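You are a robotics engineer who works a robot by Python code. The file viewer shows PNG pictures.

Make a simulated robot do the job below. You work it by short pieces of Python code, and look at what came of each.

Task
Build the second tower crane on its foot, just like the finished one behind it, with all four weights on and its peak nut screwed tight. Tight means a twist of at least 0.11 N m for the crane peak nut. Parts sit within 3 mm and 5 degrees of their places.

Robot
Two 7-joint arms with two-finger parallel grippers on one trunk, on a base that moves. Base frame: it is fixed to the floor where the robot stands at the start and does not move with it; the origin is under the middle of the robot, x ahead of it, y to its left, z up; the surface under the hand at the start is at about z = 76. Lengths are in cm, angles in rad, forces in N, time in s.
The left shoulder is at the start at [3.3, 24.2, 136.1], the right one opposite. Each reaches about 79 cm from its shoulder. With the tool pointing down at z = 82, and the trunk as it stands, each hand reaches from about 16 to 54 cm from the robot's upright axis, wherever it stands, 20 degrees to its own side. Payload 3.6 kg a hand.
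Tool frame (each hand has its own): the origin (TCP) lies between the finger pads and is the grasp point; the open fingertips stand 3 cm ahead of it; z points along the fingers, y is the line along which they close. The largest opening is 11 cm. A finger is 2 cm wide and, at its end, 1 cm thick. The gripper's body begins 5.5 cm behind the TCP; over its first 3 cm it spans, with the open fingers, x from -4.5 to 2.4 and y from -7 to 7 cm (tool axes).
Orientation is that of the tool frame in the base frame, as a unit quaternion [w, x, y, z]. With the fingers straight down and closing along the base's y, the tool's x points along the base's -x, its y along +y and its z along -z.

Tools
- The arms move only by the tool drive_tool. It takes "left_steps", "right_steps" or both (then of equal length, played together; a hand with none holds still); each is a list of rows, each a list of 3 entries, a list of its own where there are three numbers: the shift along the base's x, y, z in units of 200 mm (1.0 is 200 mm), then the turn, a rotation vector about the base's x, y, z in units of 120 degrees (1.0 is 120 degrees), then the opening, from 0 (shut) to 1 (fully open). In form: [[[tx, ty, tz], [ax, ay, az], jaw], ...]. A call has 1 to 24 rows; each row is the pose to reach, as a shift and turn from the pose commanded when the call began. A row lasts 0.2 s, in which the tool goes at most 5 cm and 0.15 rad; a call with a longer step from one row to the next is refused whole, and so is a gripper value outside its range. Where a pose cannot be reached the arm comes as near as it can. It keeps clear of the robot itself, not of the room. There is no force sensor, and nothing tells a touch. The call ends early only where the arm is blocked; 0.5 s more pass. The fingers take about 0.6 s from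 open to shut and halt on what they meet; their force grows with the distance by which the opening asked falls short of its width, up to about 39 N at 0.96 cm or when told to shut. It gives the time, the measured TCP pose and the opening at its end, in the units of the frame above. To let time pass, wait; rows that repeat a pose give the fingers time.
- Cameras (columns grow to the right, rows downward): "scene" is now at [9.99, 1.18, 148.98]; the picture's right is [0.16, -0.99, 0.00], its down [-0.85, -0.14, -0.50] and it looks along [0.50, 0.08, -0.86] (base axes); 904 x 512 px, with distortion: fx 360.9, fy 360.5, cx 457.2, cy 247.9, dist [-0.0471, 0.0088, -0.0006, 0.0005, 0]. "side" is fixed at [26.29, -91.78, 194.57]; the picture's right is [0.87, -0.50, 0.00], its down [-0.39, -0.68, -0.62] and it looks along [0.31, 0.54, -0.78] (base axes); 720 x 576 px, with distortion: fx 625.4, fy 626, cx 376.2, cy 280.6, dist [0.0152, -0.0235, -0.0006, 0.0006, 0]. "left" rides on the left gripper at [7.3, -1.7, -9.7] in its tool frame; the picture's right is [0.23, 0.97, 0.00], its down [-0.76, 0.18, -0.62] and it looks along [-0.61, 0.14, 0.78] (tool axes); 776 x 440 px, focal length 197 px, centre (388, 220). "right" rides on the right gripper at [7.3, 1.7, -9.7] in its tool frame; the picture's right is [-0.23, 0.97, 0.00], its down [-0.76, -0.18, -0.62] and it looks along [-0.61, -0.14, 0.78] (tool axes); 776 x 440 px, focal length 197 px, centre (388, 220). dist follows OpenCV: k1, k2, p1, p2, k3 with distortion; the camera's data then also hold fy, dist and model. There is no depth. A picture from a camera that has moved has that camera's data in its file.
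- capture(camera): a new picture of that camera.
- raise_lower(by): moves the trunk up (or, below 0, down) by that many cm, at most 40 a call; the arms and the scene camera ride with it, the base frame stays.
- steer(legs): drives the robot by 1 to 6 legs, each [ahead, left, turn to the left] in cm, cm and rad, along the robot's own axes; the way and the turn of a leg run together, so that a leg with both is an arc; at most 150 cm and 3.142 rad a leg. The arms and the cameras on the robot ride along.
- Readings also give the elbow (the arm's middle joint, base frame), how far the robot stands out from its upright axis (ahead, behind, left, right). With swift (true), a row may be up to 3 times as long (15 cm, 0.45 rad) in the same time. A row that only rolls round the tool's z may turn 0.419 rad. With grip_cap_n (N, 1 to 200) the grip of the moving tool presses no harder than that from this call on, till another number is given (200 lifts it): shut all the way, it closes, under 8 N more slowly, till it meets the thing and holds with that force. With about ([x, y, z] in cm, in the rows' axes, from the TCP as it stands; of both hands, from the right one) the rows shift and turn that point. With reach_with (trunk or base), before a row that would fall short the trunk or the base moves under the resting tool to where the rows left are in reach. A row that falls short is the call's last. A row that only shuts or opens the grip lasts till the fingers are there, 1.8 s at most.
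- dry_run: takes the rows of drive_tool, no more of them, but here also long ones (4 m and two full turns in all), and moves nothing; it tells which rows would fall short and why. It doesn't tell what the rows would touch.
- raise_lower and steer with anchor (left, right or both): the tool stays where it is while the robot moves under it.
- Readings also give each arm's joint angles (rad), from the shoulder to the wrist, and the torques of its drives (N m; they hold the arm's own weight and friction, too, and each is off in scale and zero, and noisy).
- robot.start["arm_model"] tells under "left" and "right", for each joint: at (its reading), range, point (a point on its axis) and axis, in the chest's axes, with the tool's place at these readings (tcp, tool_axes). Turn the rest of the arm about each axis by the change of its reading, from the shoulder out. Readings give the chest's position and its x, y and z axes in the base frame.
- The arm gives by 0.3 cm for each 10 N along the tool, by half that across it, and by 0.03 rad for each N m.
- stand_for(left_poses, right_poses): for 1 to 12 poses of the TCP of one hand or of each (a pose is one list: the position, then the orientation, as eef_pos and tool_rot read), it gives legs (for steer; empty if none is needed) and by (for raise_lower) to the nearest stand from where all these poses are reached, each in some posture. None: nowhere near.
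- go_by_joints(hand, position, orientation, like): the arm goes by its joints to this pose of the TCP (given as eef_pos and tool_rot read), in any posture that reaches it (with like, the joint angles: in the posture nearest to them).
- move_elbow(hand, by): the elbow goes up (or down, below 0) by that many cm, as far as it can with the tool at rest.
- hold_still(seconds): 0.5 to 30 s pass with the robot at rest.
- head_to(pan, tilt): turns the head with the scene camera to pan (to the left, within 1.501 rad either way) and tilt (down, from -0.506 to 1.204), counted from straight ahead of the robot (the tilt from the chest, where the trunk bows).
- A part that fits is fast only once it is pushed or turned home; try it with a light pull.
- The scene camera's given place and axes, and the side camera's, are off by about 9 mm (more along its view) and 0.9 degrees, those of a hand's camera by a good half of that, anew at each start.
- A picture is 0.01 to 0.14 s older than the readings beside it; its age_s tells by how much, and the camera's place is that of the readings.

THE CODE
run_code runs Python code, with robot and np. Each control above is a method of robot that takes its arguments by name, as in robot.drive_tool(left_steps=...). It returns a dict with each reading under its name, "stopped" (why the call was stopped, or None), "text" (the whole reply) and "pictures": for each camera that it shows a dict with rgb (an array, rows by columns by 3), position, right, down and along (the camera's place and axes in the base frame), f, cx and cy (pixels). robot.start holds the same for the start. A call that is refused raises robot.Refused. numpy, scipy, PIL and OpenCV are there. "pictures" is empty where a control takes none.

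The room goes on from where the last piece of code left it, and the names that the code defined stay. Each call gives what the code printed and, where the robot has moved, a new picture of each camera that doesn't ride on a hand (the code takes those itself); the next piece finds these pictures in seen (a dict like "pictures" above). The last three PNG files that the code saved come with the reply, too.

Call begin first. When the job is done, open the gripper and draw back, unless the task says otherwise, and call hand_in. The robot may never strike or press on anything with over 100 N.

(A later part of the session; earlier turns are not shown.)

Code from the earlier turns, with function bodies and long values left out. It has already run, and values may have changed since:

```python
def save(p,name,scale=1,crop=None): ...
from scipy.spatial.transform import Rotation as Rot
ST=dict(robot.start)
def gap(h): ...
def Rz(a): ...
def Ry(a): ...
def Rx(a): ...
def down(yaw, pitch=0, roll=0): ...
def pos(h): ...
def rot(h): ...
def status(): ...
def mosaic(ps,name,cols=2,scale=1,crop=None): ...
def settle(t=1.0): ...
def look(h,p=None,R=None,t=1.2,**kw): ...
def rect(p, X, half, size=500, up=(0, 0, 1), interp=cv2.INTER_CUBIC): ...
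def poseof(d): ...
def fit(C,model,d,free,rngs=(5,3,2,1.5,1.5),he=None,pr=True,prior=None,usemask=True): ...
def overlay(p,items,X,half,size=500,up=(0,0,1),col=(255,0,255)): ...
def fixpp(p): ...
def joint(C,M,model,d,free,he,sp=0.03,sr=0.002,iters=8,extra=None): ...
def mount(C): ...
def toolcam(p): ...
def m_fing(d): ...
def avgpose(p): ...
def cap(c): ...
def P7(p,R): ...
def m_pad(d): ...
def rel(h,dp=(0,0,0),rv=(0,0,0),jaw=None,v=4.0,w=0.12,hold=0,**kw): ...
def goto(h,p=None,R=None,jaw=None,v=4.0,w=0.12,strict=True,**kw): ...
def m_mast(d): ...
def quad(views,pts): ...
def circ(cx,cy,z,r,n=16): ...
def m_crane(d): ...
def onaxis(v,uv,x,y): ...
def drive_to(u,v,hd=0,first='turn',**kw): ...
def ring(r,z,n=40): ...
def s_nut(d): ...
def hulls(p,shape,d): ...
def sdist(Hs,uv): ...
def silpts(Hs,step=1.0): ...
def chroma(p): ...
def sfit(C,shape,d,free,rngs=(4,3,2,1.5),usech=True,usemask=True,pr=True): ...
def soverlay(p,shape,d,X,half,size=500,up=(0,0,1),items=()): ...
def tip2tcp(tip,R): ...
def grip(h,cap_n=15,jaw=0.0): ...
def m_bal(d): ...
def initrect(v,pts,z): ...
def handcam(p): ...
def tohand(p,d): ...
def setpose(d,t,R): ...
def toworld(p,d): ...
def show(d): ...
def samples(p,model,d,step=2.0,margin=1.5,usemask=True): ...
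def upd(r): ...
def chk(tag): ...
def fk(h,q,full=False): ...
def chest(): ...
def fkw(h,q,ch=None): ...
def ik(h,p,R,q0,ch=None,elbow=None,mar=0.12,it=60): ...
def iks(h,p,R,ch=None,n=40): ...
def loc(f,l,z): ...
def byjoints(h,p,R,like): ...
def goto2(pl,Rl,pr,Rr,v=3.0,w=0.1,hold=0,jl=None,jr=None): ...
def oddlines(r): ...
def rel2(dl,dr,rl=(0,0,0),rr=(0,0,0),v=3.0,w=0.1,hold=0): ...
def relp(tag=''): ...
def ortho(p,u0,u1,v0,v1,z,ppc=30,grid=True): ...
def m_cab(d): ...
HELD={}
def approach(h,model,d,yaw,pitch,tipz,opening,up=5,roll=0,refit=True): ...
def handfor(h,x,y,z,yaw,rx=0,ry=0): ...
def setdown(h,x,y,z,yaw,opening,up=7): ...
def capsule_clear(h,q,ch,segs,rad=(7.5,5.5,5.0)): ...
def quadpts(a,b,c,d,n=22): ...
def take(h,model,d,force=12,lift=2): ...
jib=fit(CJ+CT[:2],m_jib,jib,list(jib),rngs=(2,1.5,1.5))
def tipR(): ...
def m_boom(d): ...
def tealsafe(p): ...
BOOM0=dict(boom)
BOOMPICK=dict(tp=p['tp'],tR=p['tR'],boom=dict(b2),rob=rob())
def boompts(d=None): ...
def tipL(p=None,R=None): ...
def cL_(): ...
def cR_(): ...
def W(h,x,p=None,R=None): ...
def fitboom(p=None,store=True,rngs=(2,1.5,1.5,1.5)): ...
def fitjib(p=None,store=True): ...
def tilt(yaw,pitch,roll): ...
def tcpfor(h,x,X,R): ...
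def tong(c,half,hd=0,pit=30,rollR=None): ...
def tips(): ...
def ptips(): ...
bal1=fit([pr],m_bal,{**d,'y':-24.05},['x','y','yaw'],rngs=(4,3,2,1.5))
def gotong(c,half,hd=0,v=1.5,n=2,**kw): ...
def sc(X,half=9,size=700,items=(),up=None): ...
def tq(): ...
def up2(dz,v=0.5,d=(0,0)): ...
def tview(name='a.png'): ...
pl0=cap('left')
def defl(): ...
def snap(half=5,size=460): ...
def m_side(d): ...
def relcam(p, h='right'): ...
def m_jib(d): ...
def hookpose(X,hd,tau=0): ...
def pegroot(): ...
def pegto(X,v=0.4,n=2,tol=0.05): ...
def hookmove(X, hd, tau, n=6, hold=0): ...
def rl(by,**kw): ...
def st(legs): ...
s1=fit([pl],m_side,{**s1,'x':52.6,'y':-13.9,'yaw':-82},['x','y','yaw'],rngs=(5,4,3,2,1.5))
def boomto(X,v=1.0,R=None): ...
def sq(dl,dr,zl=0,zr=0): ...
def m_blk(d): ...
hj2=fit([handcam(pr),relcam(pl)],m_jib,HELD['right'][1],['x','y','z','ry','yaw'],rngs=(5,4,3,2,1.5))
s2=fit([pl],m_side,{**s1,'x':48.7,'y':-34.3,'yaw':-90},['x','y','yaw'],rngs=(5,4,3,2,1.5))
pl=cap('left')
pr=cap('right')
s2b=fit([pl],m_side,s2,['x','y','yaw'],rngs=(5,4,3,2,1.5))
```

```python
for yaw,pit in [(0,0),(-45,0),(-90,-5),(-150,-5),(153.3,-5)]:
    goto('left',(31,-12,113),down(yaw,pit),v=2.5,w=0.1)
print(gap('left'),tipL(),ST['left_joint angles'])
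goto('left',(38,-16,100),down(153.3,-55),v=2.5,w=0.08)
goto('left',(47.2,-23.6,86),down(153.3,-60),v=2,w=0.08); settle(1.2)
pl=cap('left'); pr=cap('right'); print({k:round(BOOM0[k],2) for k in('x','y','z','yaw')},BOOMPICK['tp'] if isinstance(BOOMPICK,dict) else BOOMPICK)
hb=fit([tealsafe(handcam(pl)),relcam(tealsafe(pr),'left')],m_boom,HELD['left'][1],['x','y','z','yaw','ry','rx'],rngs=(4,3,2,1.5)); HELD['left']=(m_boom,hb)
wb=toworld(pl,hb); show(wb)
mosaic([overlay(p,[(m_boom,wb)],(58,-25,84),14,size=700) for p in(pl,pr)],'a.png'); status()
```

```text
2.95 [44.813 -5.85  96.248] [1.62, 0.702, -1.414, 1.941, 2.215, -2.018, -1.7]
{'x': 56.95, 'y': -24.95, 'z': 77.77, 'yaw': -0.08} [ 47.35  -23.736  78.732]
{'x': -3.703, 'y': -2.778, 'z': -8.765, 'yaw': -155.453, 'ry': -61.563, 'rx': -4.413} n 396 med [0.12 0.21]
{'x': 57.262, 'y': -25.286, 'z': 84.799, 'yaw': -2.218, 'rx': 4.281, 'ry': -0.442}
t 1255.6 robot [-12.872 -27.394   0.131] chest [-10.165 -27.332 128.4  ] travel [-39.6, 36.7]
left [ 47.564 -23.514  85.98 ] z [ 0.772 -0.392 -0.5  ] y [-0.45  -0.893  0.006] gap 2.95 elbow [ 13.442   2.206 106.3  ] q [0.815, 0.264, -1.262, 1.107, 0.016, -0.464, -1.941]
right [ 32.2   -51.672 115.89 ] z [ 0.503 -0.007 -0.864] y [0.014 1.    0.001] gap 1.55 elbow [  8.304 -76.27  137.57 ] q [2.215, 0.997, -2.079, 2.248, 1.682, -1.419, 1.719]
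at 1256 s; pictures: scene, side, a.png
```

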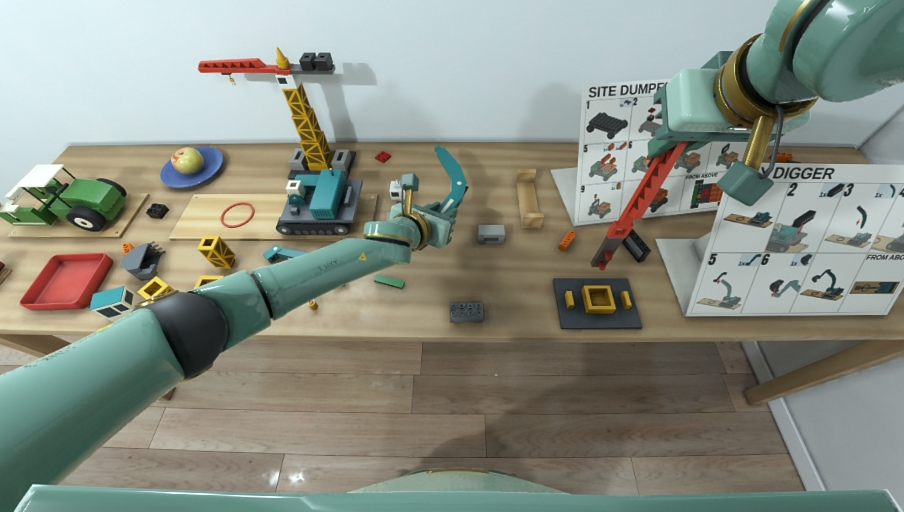

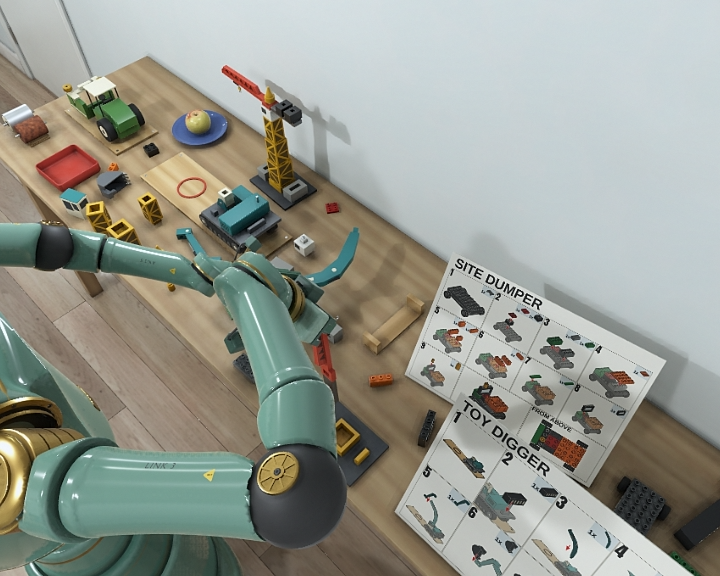

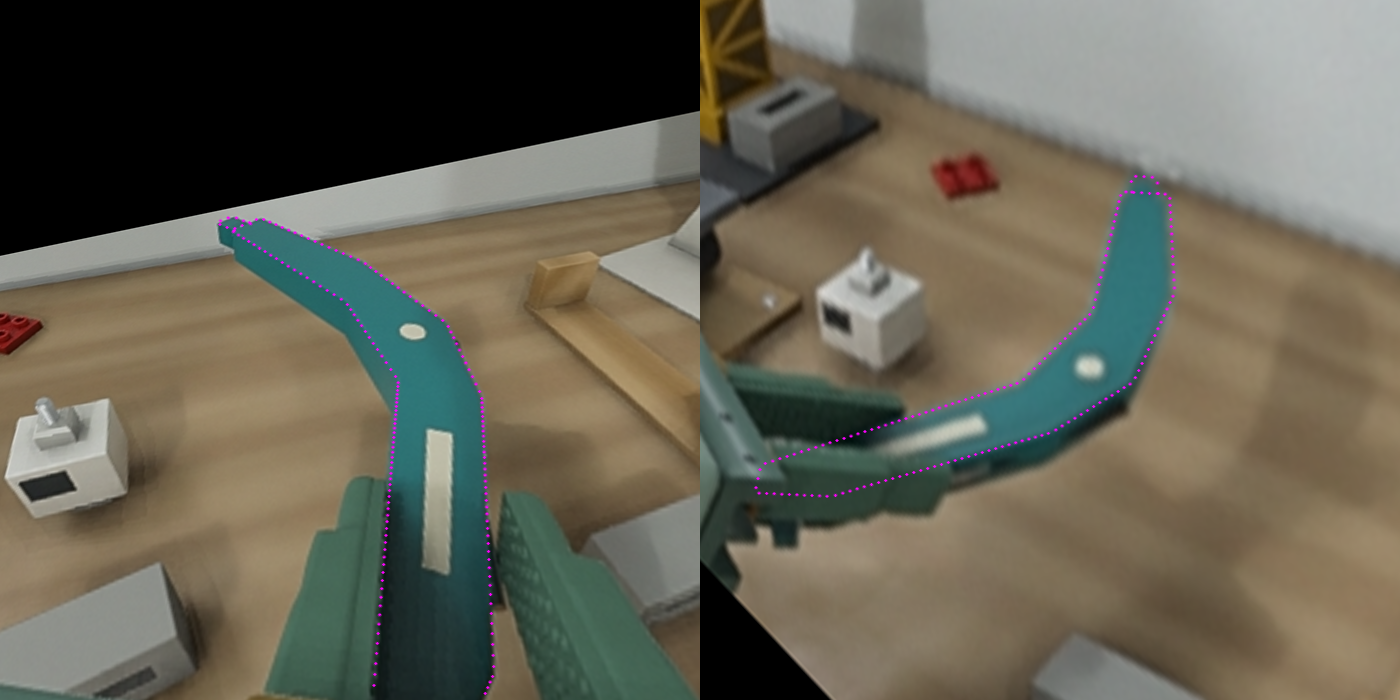

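```python
P=pos('left')+np.array([BOOM0['x']-wb['x'],BOOM0['y']-wb['y'],78.08-wb['z']]); print(P)
goto('left',P+[0,0,1.2],None,v=1.5); settle(0.8); goto('left',P,None,v=0.3); settle(0.8); print(pos('left')-P,gap('left'))
pl=cap('left'); ims=[rect(pl,(58,-25,78),14,600)]
rel('left',jaw=0.46,hold=3); settle(0.6); rel('left',-rot('left')[:,2]*1+[0,0,6],v=1.5); goto('left',(40,-18,95),None,v=2.5); settle(1.0)
del HELD['left']
pl=cap('left'); pr=cap('right'); bb=fit([tealsafe(pl),tealsafe(pr)],m_boom,BOOM0,['x','y','yaw'],rngs=(6,4,3,2,1.5))
ims.append(overlay(pr,[(m_boom,BOOM0)],(58,-25,78),16,600)); mosaic(ims,'a.png')
```

```text
[ 47.254 -23.182  79.261]
[-0.026  0.179  0.139] 2.95
{'x': 56.815, 'y': -24.648, 'yaw': -2.799} n 254 med [0.2  0.11]
at 1265 s; pictures: scene, side, a.png
```

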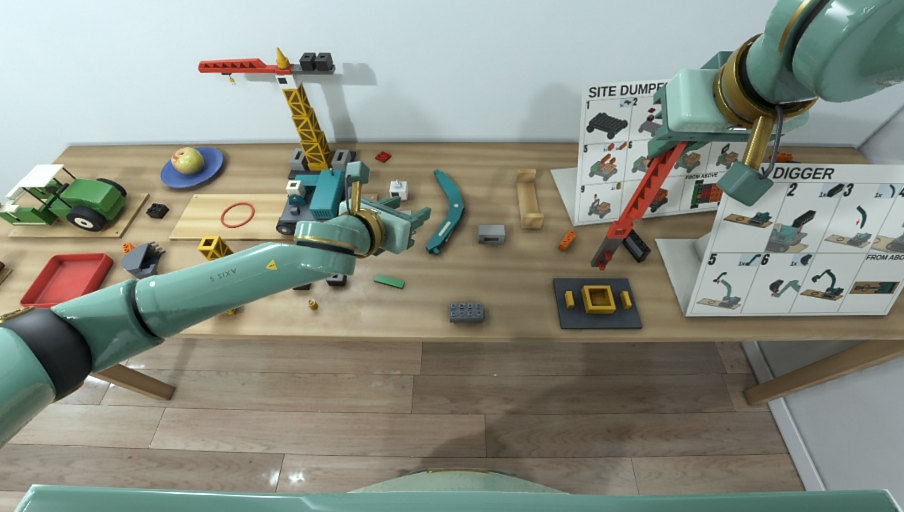

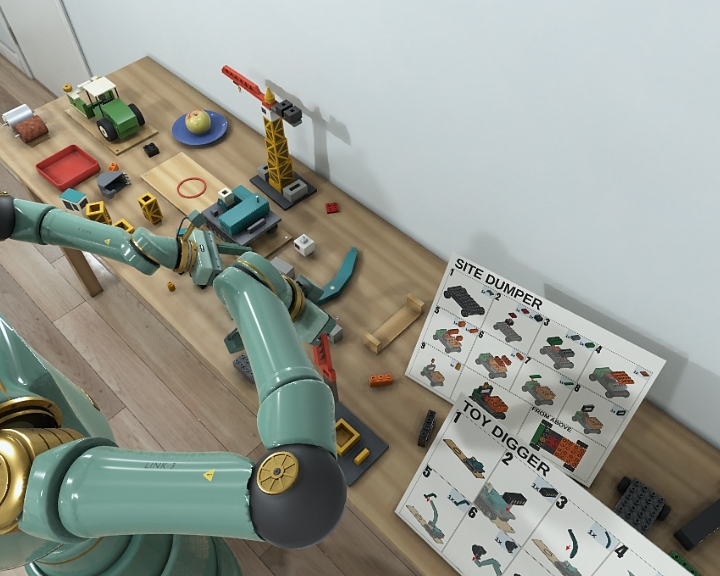

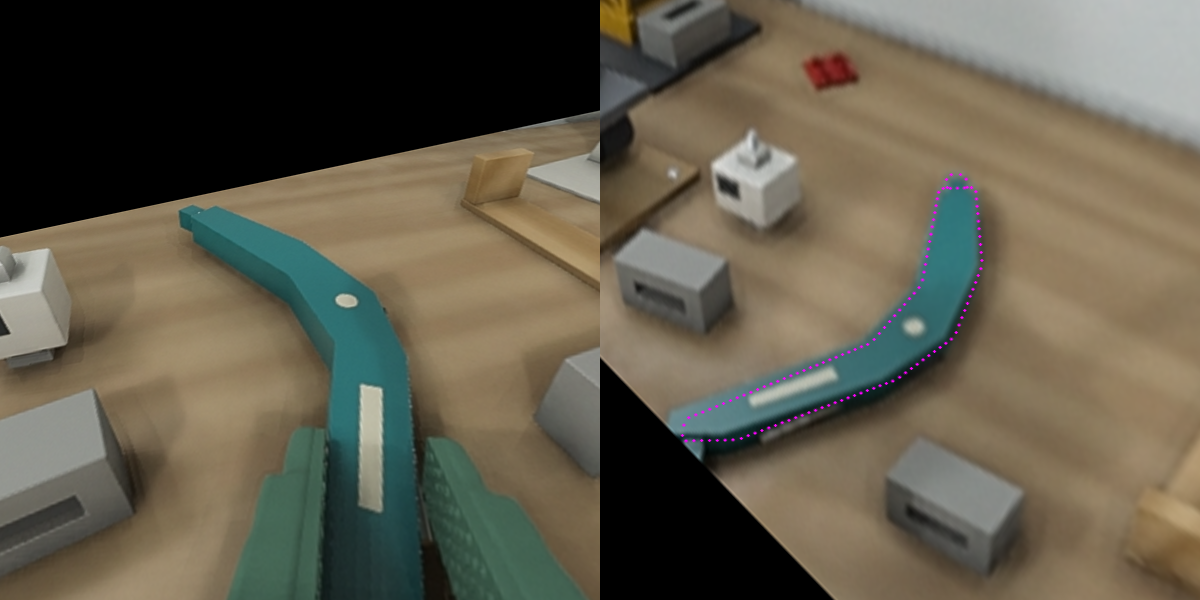

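```python
goto('left',(31,-4,112),down(153.3,-5),v=3)
for yaw,pit in [(-150,-5),(-90,0),(-45,0)]: goto('left',(31,-4,112),down(yaw,pit),v=3)
goto('left',(36,-10,100),down(-45,20),v=3)
for yaw,pit in [(0,0),(45,-3),(90,-5),(135,-5),(180,-5)]:
    goto('right',(30,-42,114),down(yaw,pit),v=2.5,w=0.1)
print(gap('right'),tipR(),ST['right_joint angles'])
goto('right',(40,-41,96),down(180,-55),v=2.5,w=0.08); goto('right',(44.3,-44,88),down(180,-61),v=2,w=0.08); settle(1.2)
pl=cap('left'); pr=cap('right')
hj2=fit([handcam(pr),relcam(pl)],m_jib,HELD['right'][1],['x','y','z','ry','yaw','rx'],rngs=(5,4,3,2,1.5)); HELD['right']=(m_jib,hj2); wj=toworld(pr,hj2); show(wj)
mosaic([overlay(p,[(m_jib,wj)],(58,-44,84),16,size=700) for p in(pl,pr)],'a.png'); status(); show(jib)
```

```text
1.55 [ 44.627 -42.167  90.775] [1.634, 0.667, -1.382, 1.967, 2.283, -2.129, -1.117]
{'x': -8.16, 'y': 0.084, 'z': -15.143, 'ry': -61.621, 'yaw': -0.355, 'rx': -1.763} n 357 med [0.2  0.29]
{'x': 61.295, 'y': -44.02, 'z': 87.598, 'yaw': 179.743, 'rx': 1.772, 'ry': 0.635}
t 1290.1 robot [-12.872 -27.394   0.131] chest [-10.169 -27.174 128.08 ] travel [-39.6, 36.7]
left [35.951 -9.987 99.86 ] z [ 0.241 -0.249 -0.938] y [ 0.709  0.705 -0.005] gap 5.04 elbow [ 15.237  17.448 125.84 ] q [1.588, 0.806, -1.827, 1.847, 1.639, -1.122, 0.63]
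right [ 44.071 -43.966  87.89 ] z [ 0.875  0.001 -0.485] y [ 0.001 -1.     0.001] gap 1.55 elbow [ 13.073 -65.63  109.73 ] q [0.935, 0.564, -1.571, 1.506, 0.049, -1.119, -1.122]
{'x': 61.372, 'y': -44.047, 'z': 81.112, 'yaw': 179.658, 'rx': 0, 'ry': 0}
at 1290 s; pictures: scene, side, a.png
```

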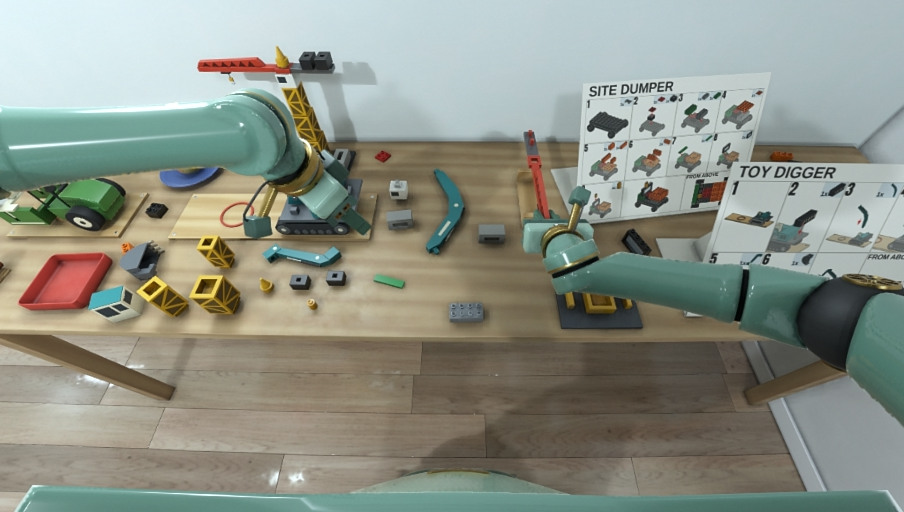

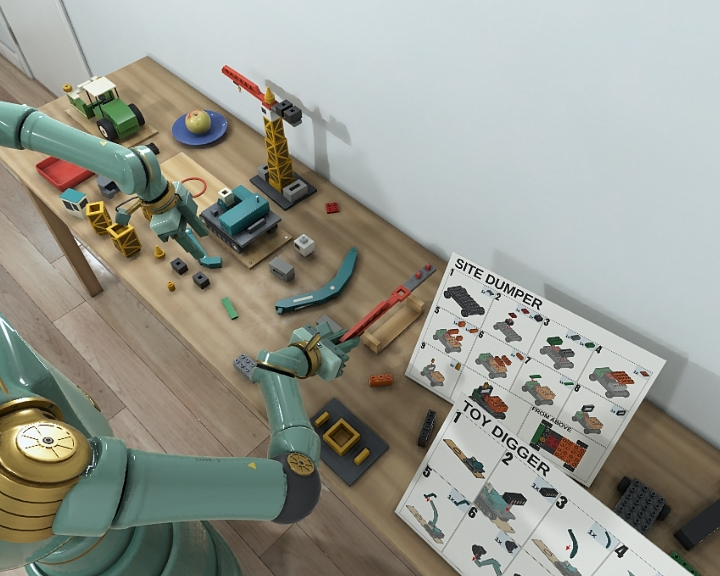

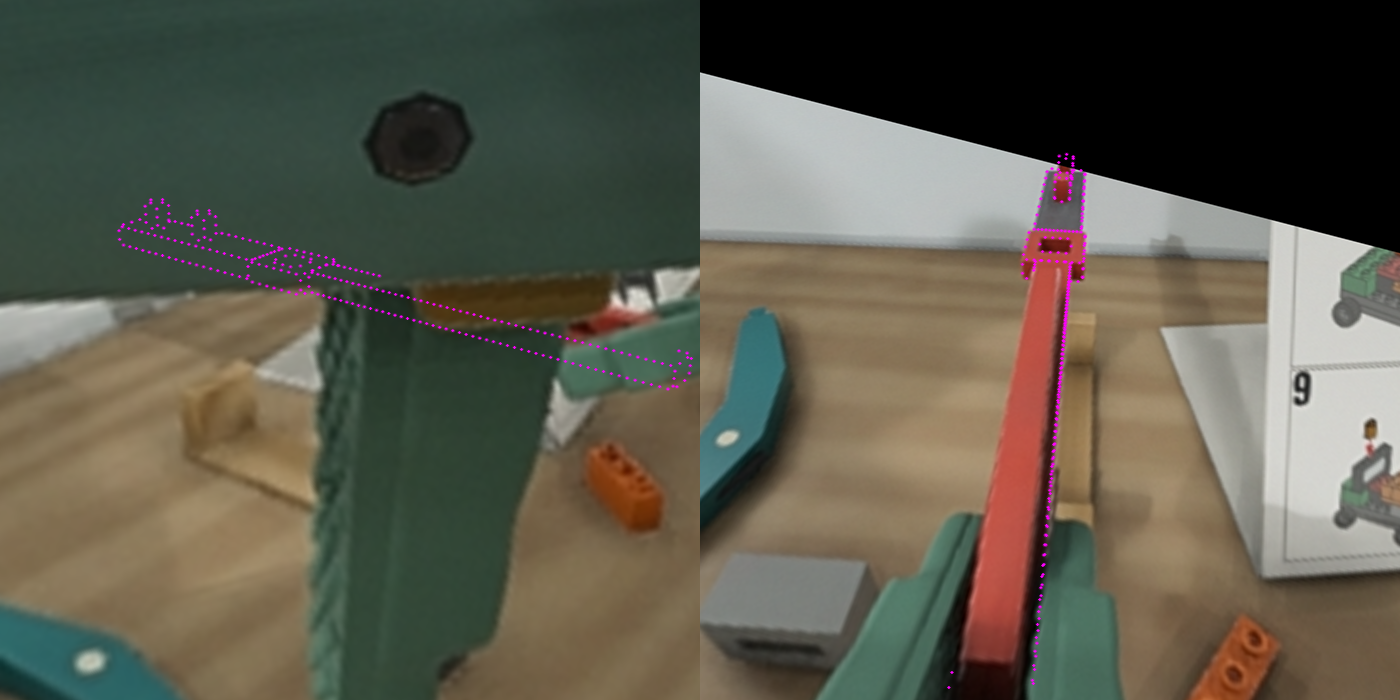

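```python
goto('left',(44,-18,99),down(-50,45),v=3); goto('right',(44.3,-44,83),down(180,-61.4),v=1.5); settle(1.2)
pl=cap('left'); pr=cap('right')
hj2=fit([handcam(pr),relcam(pl)],m_jib,{**HELD['right'][1],'rx':0.3},['x','y','z','ry','yaw'],rngs=(5,4,3,2,1.5)); HELD['right']=(m_jib,hj2); wj=toworld(pr,hj2); show(wj)
save(overlay(pl,[(m_jib,wj)],(56,-44,81),18,size=1100)[250:850],'a.png')
```

```text
{'x': -8.184, 'y': 0.075, 'z': -15.045, 'ry': -62.355, 'yaw': -0.283} n 491 med [0.28 0.27]
{'x': 61.555, 'y': -44.005, 'z': 82.759, 'yaw': 179.824, 'rx': -0.36, 'ry': 1.313}
at 1294 s; pictures: scene, side, a.png
```

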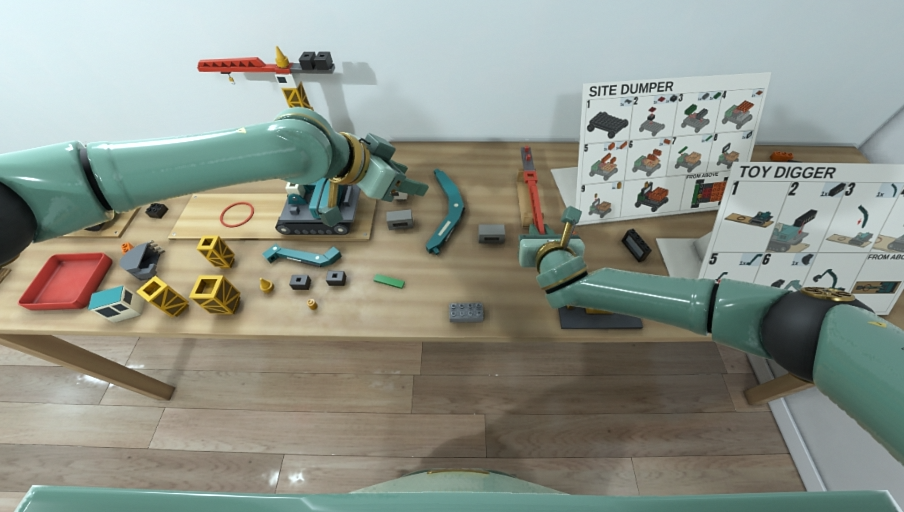

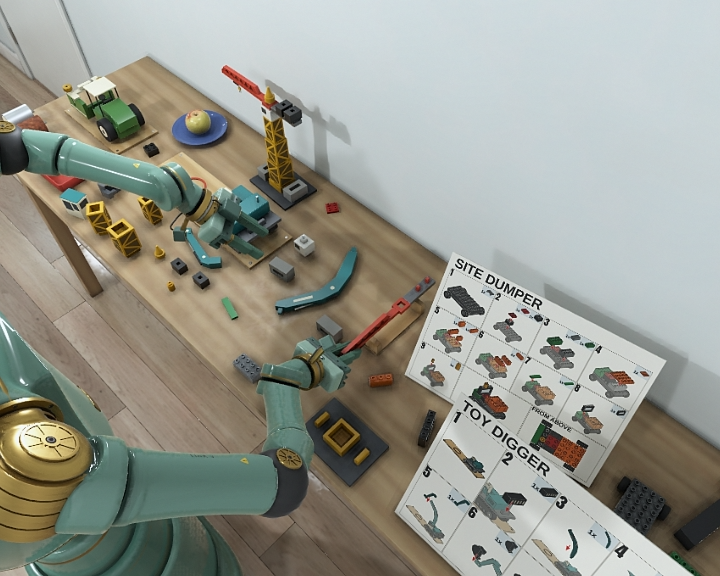

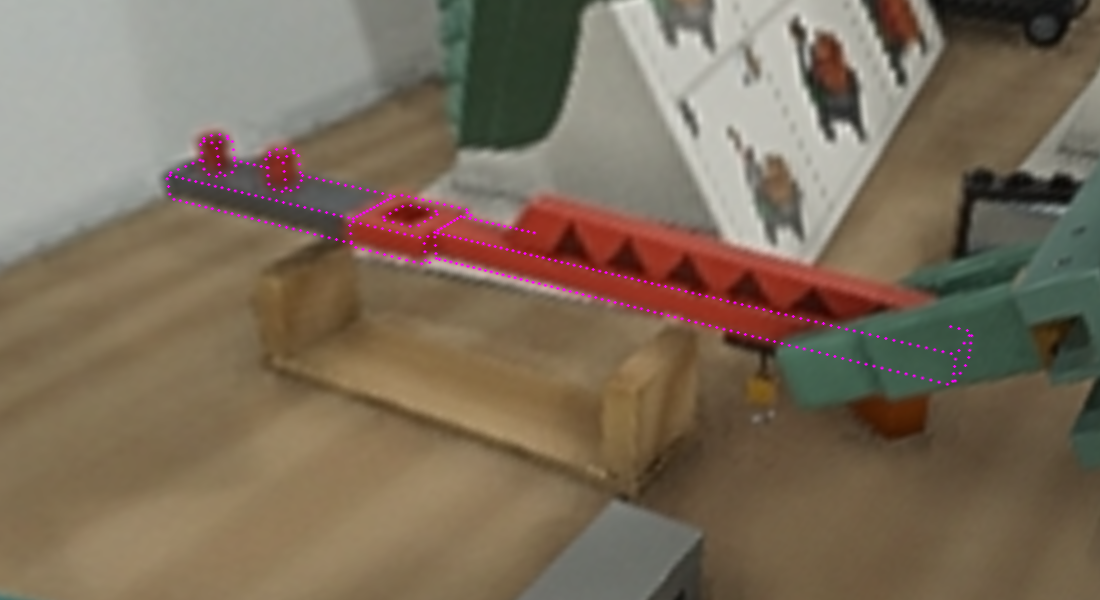

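```python
P,R=handfor('right',jib['x'],jib['y'],81.1,179.7); print(P)
goto('right',P+[0,0,0.7],R,v=0.6,w=0.02); settle(0.8); goto('right',P,R,v=0.25); settle(0.8); print(pos('right')-P)
pl=cap('left'); ims=[overlay(pl,[(m_jib,{**hj2,**{k:jib[k] for k in('x','y','z','yaw','rx','ry')}})],(56,-44,81),18,size=1100)[300:850]]
rel('right',jaw=0.4,hold=3); settle(0.6); rel('right',(-3,0,5),v=1.2); goto('right',(36,-44,94),None,v=2.5); settle(1.0); del HELD['right']
pl=cap('left'); pr=cap('right')
jib=fit([pl,pr],m_jib,{**hj2,**{k:jib[k] for k in('x','y','z','yaw','rx','ry')}},['x','y','yaw'],rngs=(5,4,3,2,1.5))
ims.append(overlay(pl,[(m_jib,jib)],(56,-44,81),18,size=1100)[300:850]); mosaic(ims,'a.png',cols=1)
```

```text
[ 44.247 -43.965  80.832]
[ 0.068 -0.024 -0.002]
Traceback (most recent call last):
  File "code150", line 3, in <module>
    pl=cap('left'); ims=[overlay(pl,[(m_jib,{**hj2,**{k:jib[k] for k in('x','y','z','yaw','rx','ry')}})],(56,-44,81),18,size=1100)[300:850]]
                                                        ~~~^^^
KeyError: 'rx'
at 1298 s; pictures: scene, side
```

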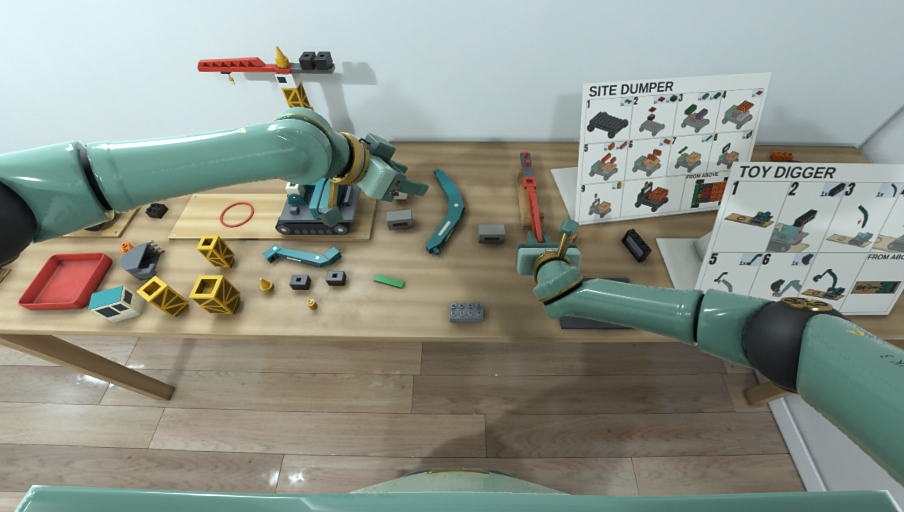

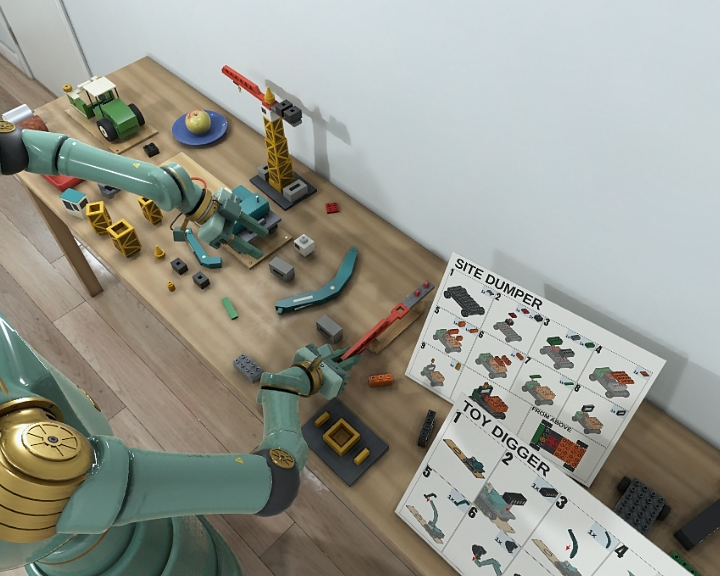

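```python
j0={**hj2,**{k:jib.get(k,0) for k in('x','y','z','yaw','rx','ry')}}
ims=[overlay(pl,[(m_jib,j0)],(56,-44,81),18,size=1100)[300:850]]
rel('right',jaw=0.4,hold=3); settle(0.6); rel('right',(-3,0,5),v=1.2); goto('right',(36,-44,94),None,v=2.5); settle(1.0); del HELD['right']
pl=cap('left'); pr=cap('right')
jib=fit([pl,pr],m_jib,j0,['x','y','yaw'],rngs=(5,4,3,2,1.5))
ims.append(overlay(pl,[(m_jib,jib)],(56,-44,81),18,size=1100)[300:850]); mosaic(ims,'a.png',cols=1)
```

```text
{'x': 61.356, 'y': -43.97, 'yaw': 179.021} n 396 med [0.33 0.38]
at 1304 s; pictures: scene, side, a.png
```

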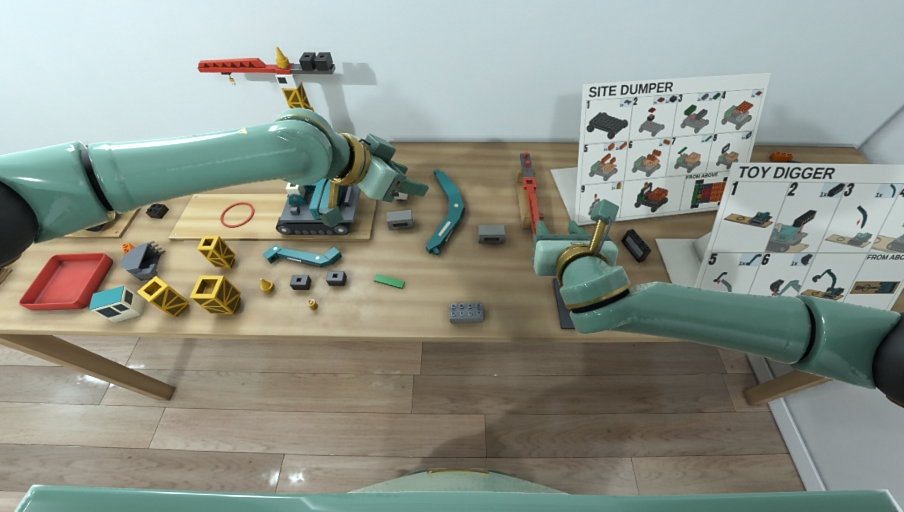

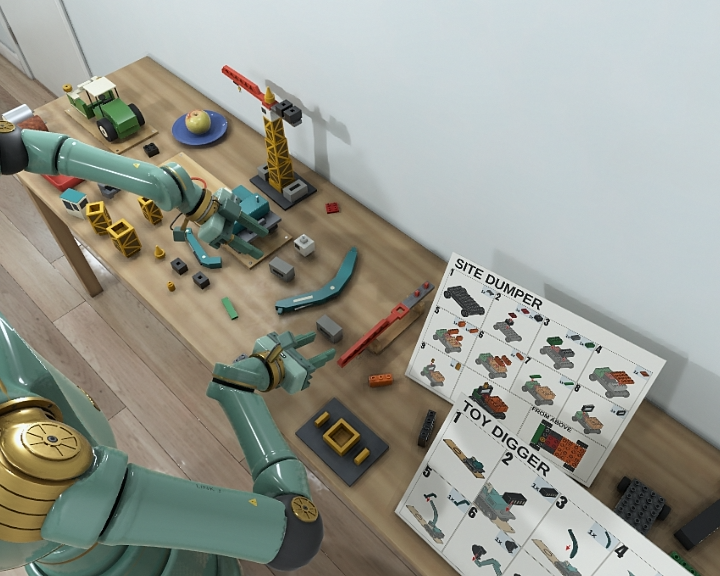

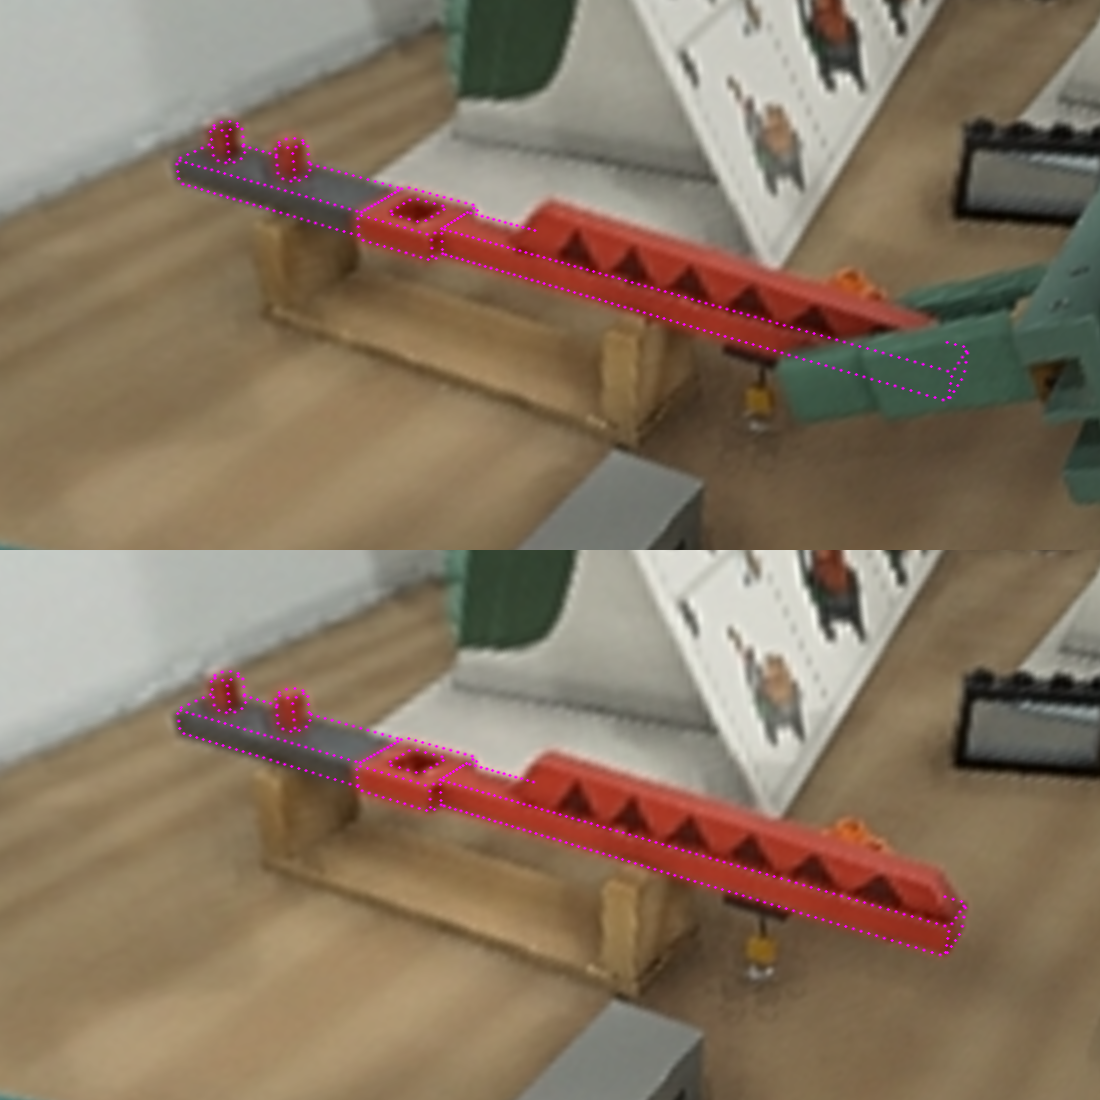

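```python
res=[]
for du,dz,ang in [(-0.5,-0.5,80),(0.5,-0.5,80),(-0.5,-0.5,100),(0.3,-0.8,100),(0,-0.5,90)]:
    g=setpose(bal1,[49.8+du,-23.55,79.45+dz],Ry(-ang)@Rz(-90))
    g=fit([pl0],m_blk,g,['x','z','ry'],rngs=(10,8,6,4,3,2,1.5)); res.append(g)
print(pl0['tp'])
mosaic([overlay(pl0,[(m_blk,g)],(49.8,-23.6,79.4),5,size=360) for g in res],'a.png',cols=5)
goto('right',(32,-42,108),down(180,-5),v=3)
for yaw in(135,90,45,0): goto('right',(32,-42,108),down(yaw,0),v=3)
goto('left',(34,-2,104),down(-20,20),v=3)
pr=look('right',(42,-34.5,86),down(0,35),v=3,jaw=0.7)
s2=fit([pr],m_side,s2b,['x','y','yaw'],rngs=(4,3,2,1.5))
pl=look('left',(45.5,-14.5,87),down(7,35),v=3,jaw=0.7); s1=fit([pl],m_side,s1,['x','y','yaw'],rngs=(4,3,2,1.5))
mosaic([rect(pl,(s1['x'],s1['y'],77.7),4,700),rect(pr,(s2['x'],s2['y'],77.7),4,700)],'b.png')
```

```text
{'x': 49.678, 'z': 79.166, 'ry': -79.817} n 73 med [0.3]
{'x': 49.676, 'z': 79.168, 'ry': -79.792} n 73 med [0.32]
{'x': 49.676, 'z': 79.168, 'ry': -79.797} n 73 med [0.32]
{'x': 49.663, 'z': 79.183, 'ry': -79.61} n 71 med [0.26]
{'x': 49.676, 'z': 79.168, 'ry': -79.792} n 73 med [0.32]
[47.555 -9.36  98.405]
{'x': 48.447, 'y': -34.503, 'yaw': -90.012} n 150 med [0.21]
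{'x': 52.628, 'y': -13.906, 'yaw': -82.735} n 141 med [0.21]
at 1322 s; pictures: scene, side, a.png, b.png
```

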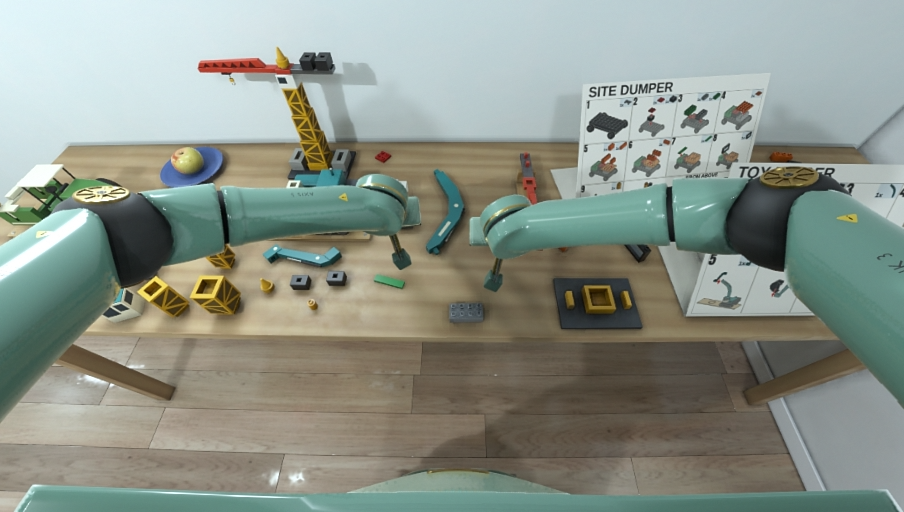

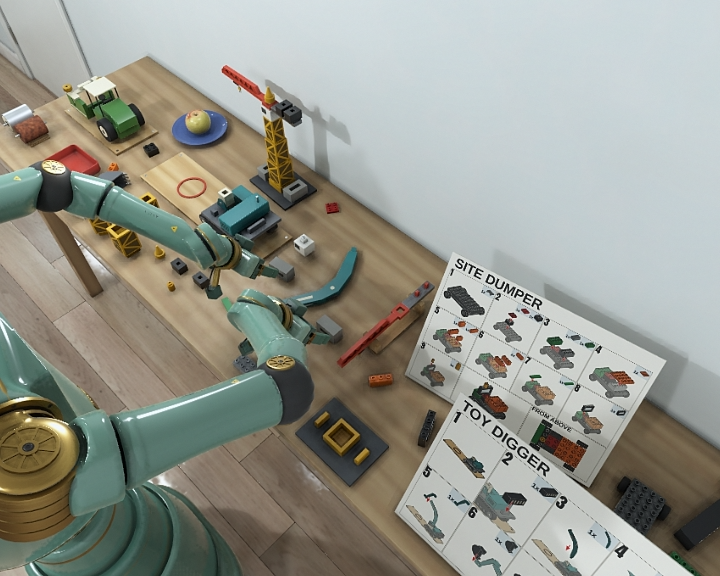

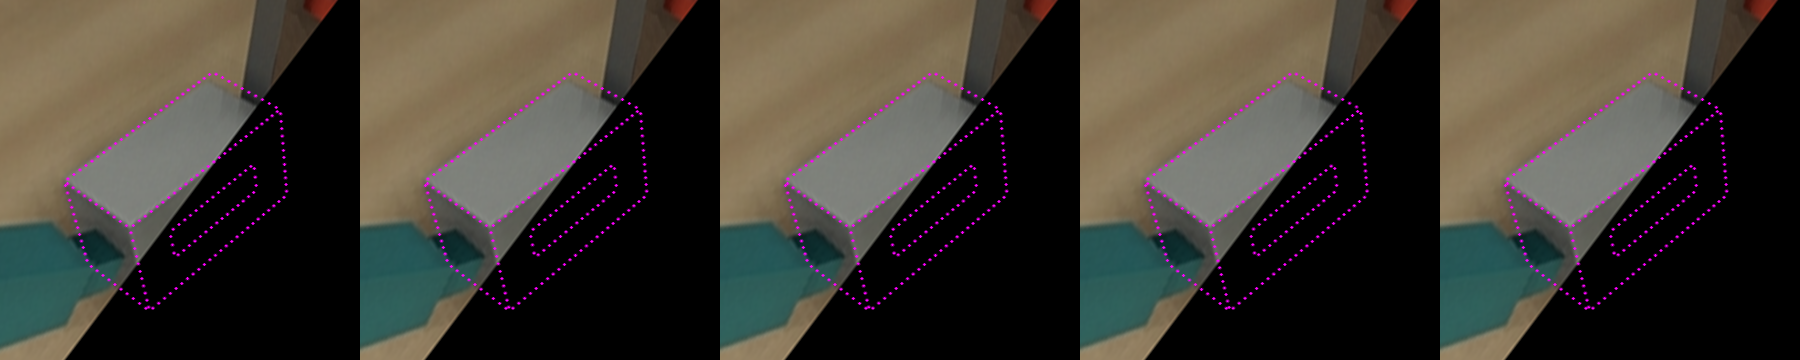

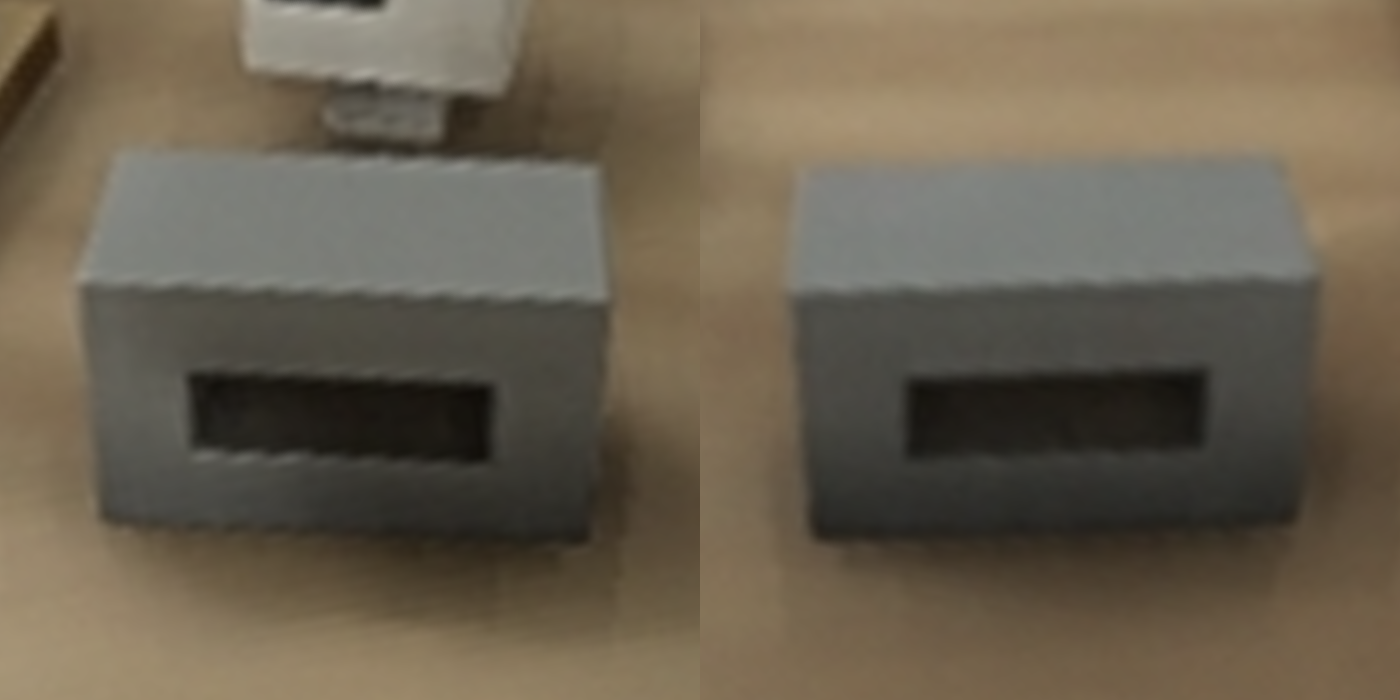

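```python
def sidegrasp(h,s,pitch=40,sdepth=0.35):
    R=down(s['yaw']+90,pitch); c=np.array([s['x'],s['y'],s['z']]); P=c+R[:,2]*(sdepth-3)
    p=look(h,P-R[:,2]*4,R,v=2,jaw=0.68); s=fit([p],m_side,s,['x','y','yaw'],rngs=(3,2,1.5))
    R=down(s['yaw']+90,pitch); c=np.array([s['x'],s['y'],s['z']]); P=c+R[:,2]*(sdepth-3)
    p=look(h,P,R,v=1); s=fit([p],m_side,s,['x','y','yaw'],rngs=(3,2,1.5))
    print('offset',(np.array([s['x'],s['y'],s['z']])-p['tp'])@p['tR']); return s,p
goto('left',(36,-4,98),None,v=3)
s2,p=sidegrasp('right',s2); save(overlay(p,[(m_side,s2)],(s2['x'],s2['y'],78),7,700),'a.png')
```

```text
{'x': 48.359, 'y': -34.446, 'yaw': -89.901} n 174 med [0.28]
{'x': 48.471, 'y': -34.445, 'yaw': -88.69} n 203 med [0.35]
offset [ 0.012 -0.103  2.665]
at 1328 s; pictures: scene, side, a.png
```

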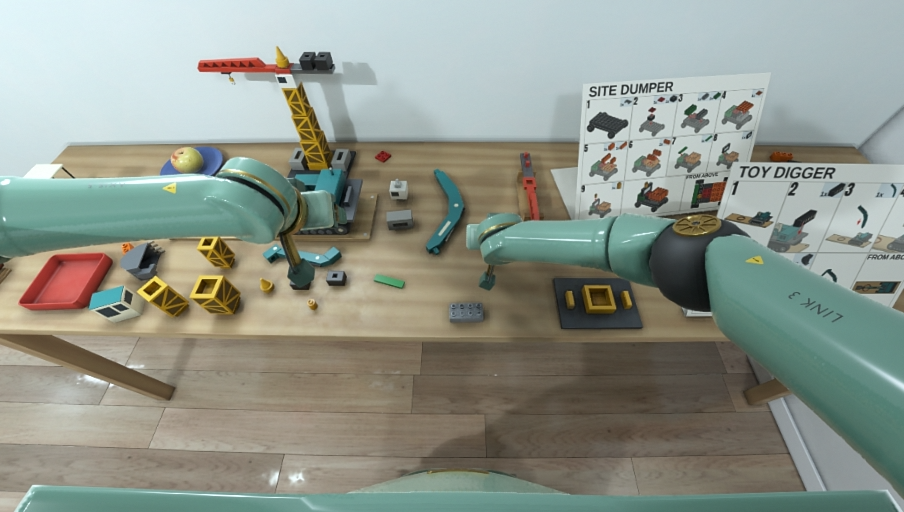

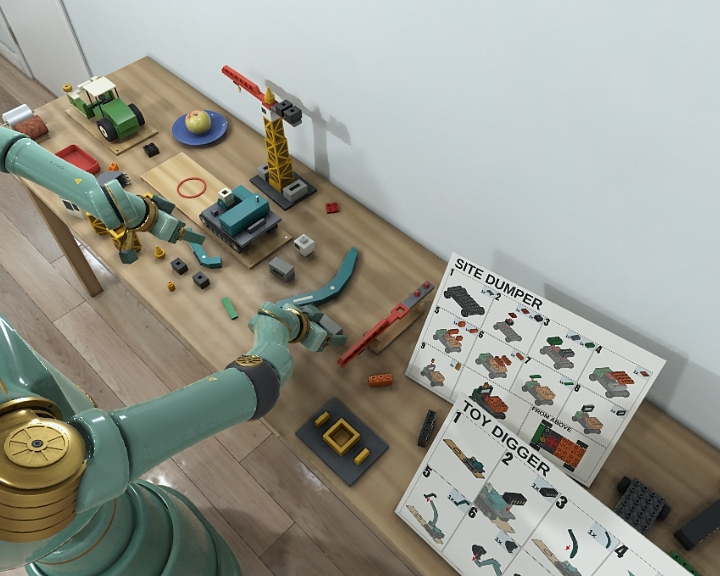

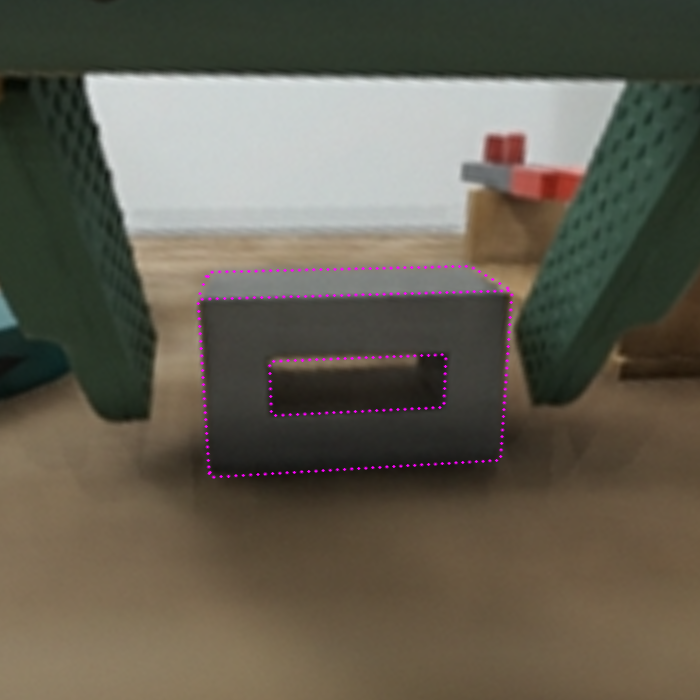

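```python
def grab(h,model,d,force=12):
    grip(h,force); p=cap(h); hd_=tohand(p,d)
    t,R=poseof(hd_); k=np.argmax(abs(R[1])); yv=R[:,k]*np.sign(R[1,k]); ax=np.cross(yv,[0,1,0])
    hd_=setpose(hd_,[t[0],0,t[2]],Rot.from_rotvec(ax).as_matrix()@R); HELD[h]=(model,hd_); return p
def refit(h,free=('x','y','z'),rngs=(3,2,1.5),extra=()):
    p=cap(h); m,d=HELD[h]; show(d); d=fit([handcam(p)]+list(extra),m,d,list(free),rngs=rngs); HELD[h]=(m,d); return p
def flatblk(s):
    t,R=poseof(s); return setpose(s,t,R@Rx(90))   # slot axis z = side model's -y
b=flatblk(s2); print('slot axis',poseof(b)[1][:,2])
grab('right',m_blk,b); rel('right',(0,0,1.5),v=0.7); settle(0.8); p=refit('right',('x','z','ry')); print(gap('right'))
goto('right',(41,-32,88),None,v=2); drive_to(-5,-27.4,0); goto('right',(41,-31,88),down(0,0),v=2); print(gap('right'))
for yaw in(60,120,180): goto('right',(41,-31,88),down(yaw,0),v=2,w=0.1)
goto('right',(41,-33,86),down(180,-50),v=2,w=0.08); settle(1.0); p=refit('right',('x','z','ry')); w=toworld(p,HELD['right'][1]); show(w); print(gap('right'))
save(overlay(p,[(m_blk,w)],poseof(w)[0],7,700),'a.png'); status()
```

```text
slot axis [-1.    -0.023  0.   ]
gap 5.59
{'x': -0.015, 'y': 0.0, 'z': -2.718, 'yaw': -90.0, 'rx': 0.0, 'ry': -49.892}
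{'x': -0.015, 'z': -2.698, 'ry': -51.14} n 205 med [0.22]
5.59
robot at [ -4.696 -27.195  -0.27 ]
5.59
{'x': -0.015, 'y': 0.0, 'z': -2.698, 'yaw': -90.0, 'rx': 0.0, 'ry': -51.14}
{'x': 0.057, 'z': -2.826, 'ry': -50.651} n 194 med [0.21]
{'x': 43.172, 'y': -33.086, 'z': 84.137, 'yaw': 90.007, 'rx': 0.008, 'ry': 1.006}
5.59
t 1349.6 robot [ -4.715 -27.189  -0.27 ] chest [ -2.262 -27.375 128.07 ] travel [-39.6, 36.7]
left [43.715 -3.985 98.01 ] z [ 0.571  0.073 -0.818] y [-0.122  0.992  0.002] gap 7.76 elbow [ 20.735  19.458 122.14 ] q [1.407, 0.89, -1.777, 2.047, 1.019, -1.447, 1.962]
right [ 41.063 -33.113  86.05 ] z [ 0.762 -0.    -0.648] y [-0. -1. -0.] gap 5.59 elbow [ 24.376 -59.34  110.3  ] q [1.058, 0.344, -1.881, 1.698, 0.48, -1.595, -0.808]
at 1350 s; pictures: scene, side, a.png
```

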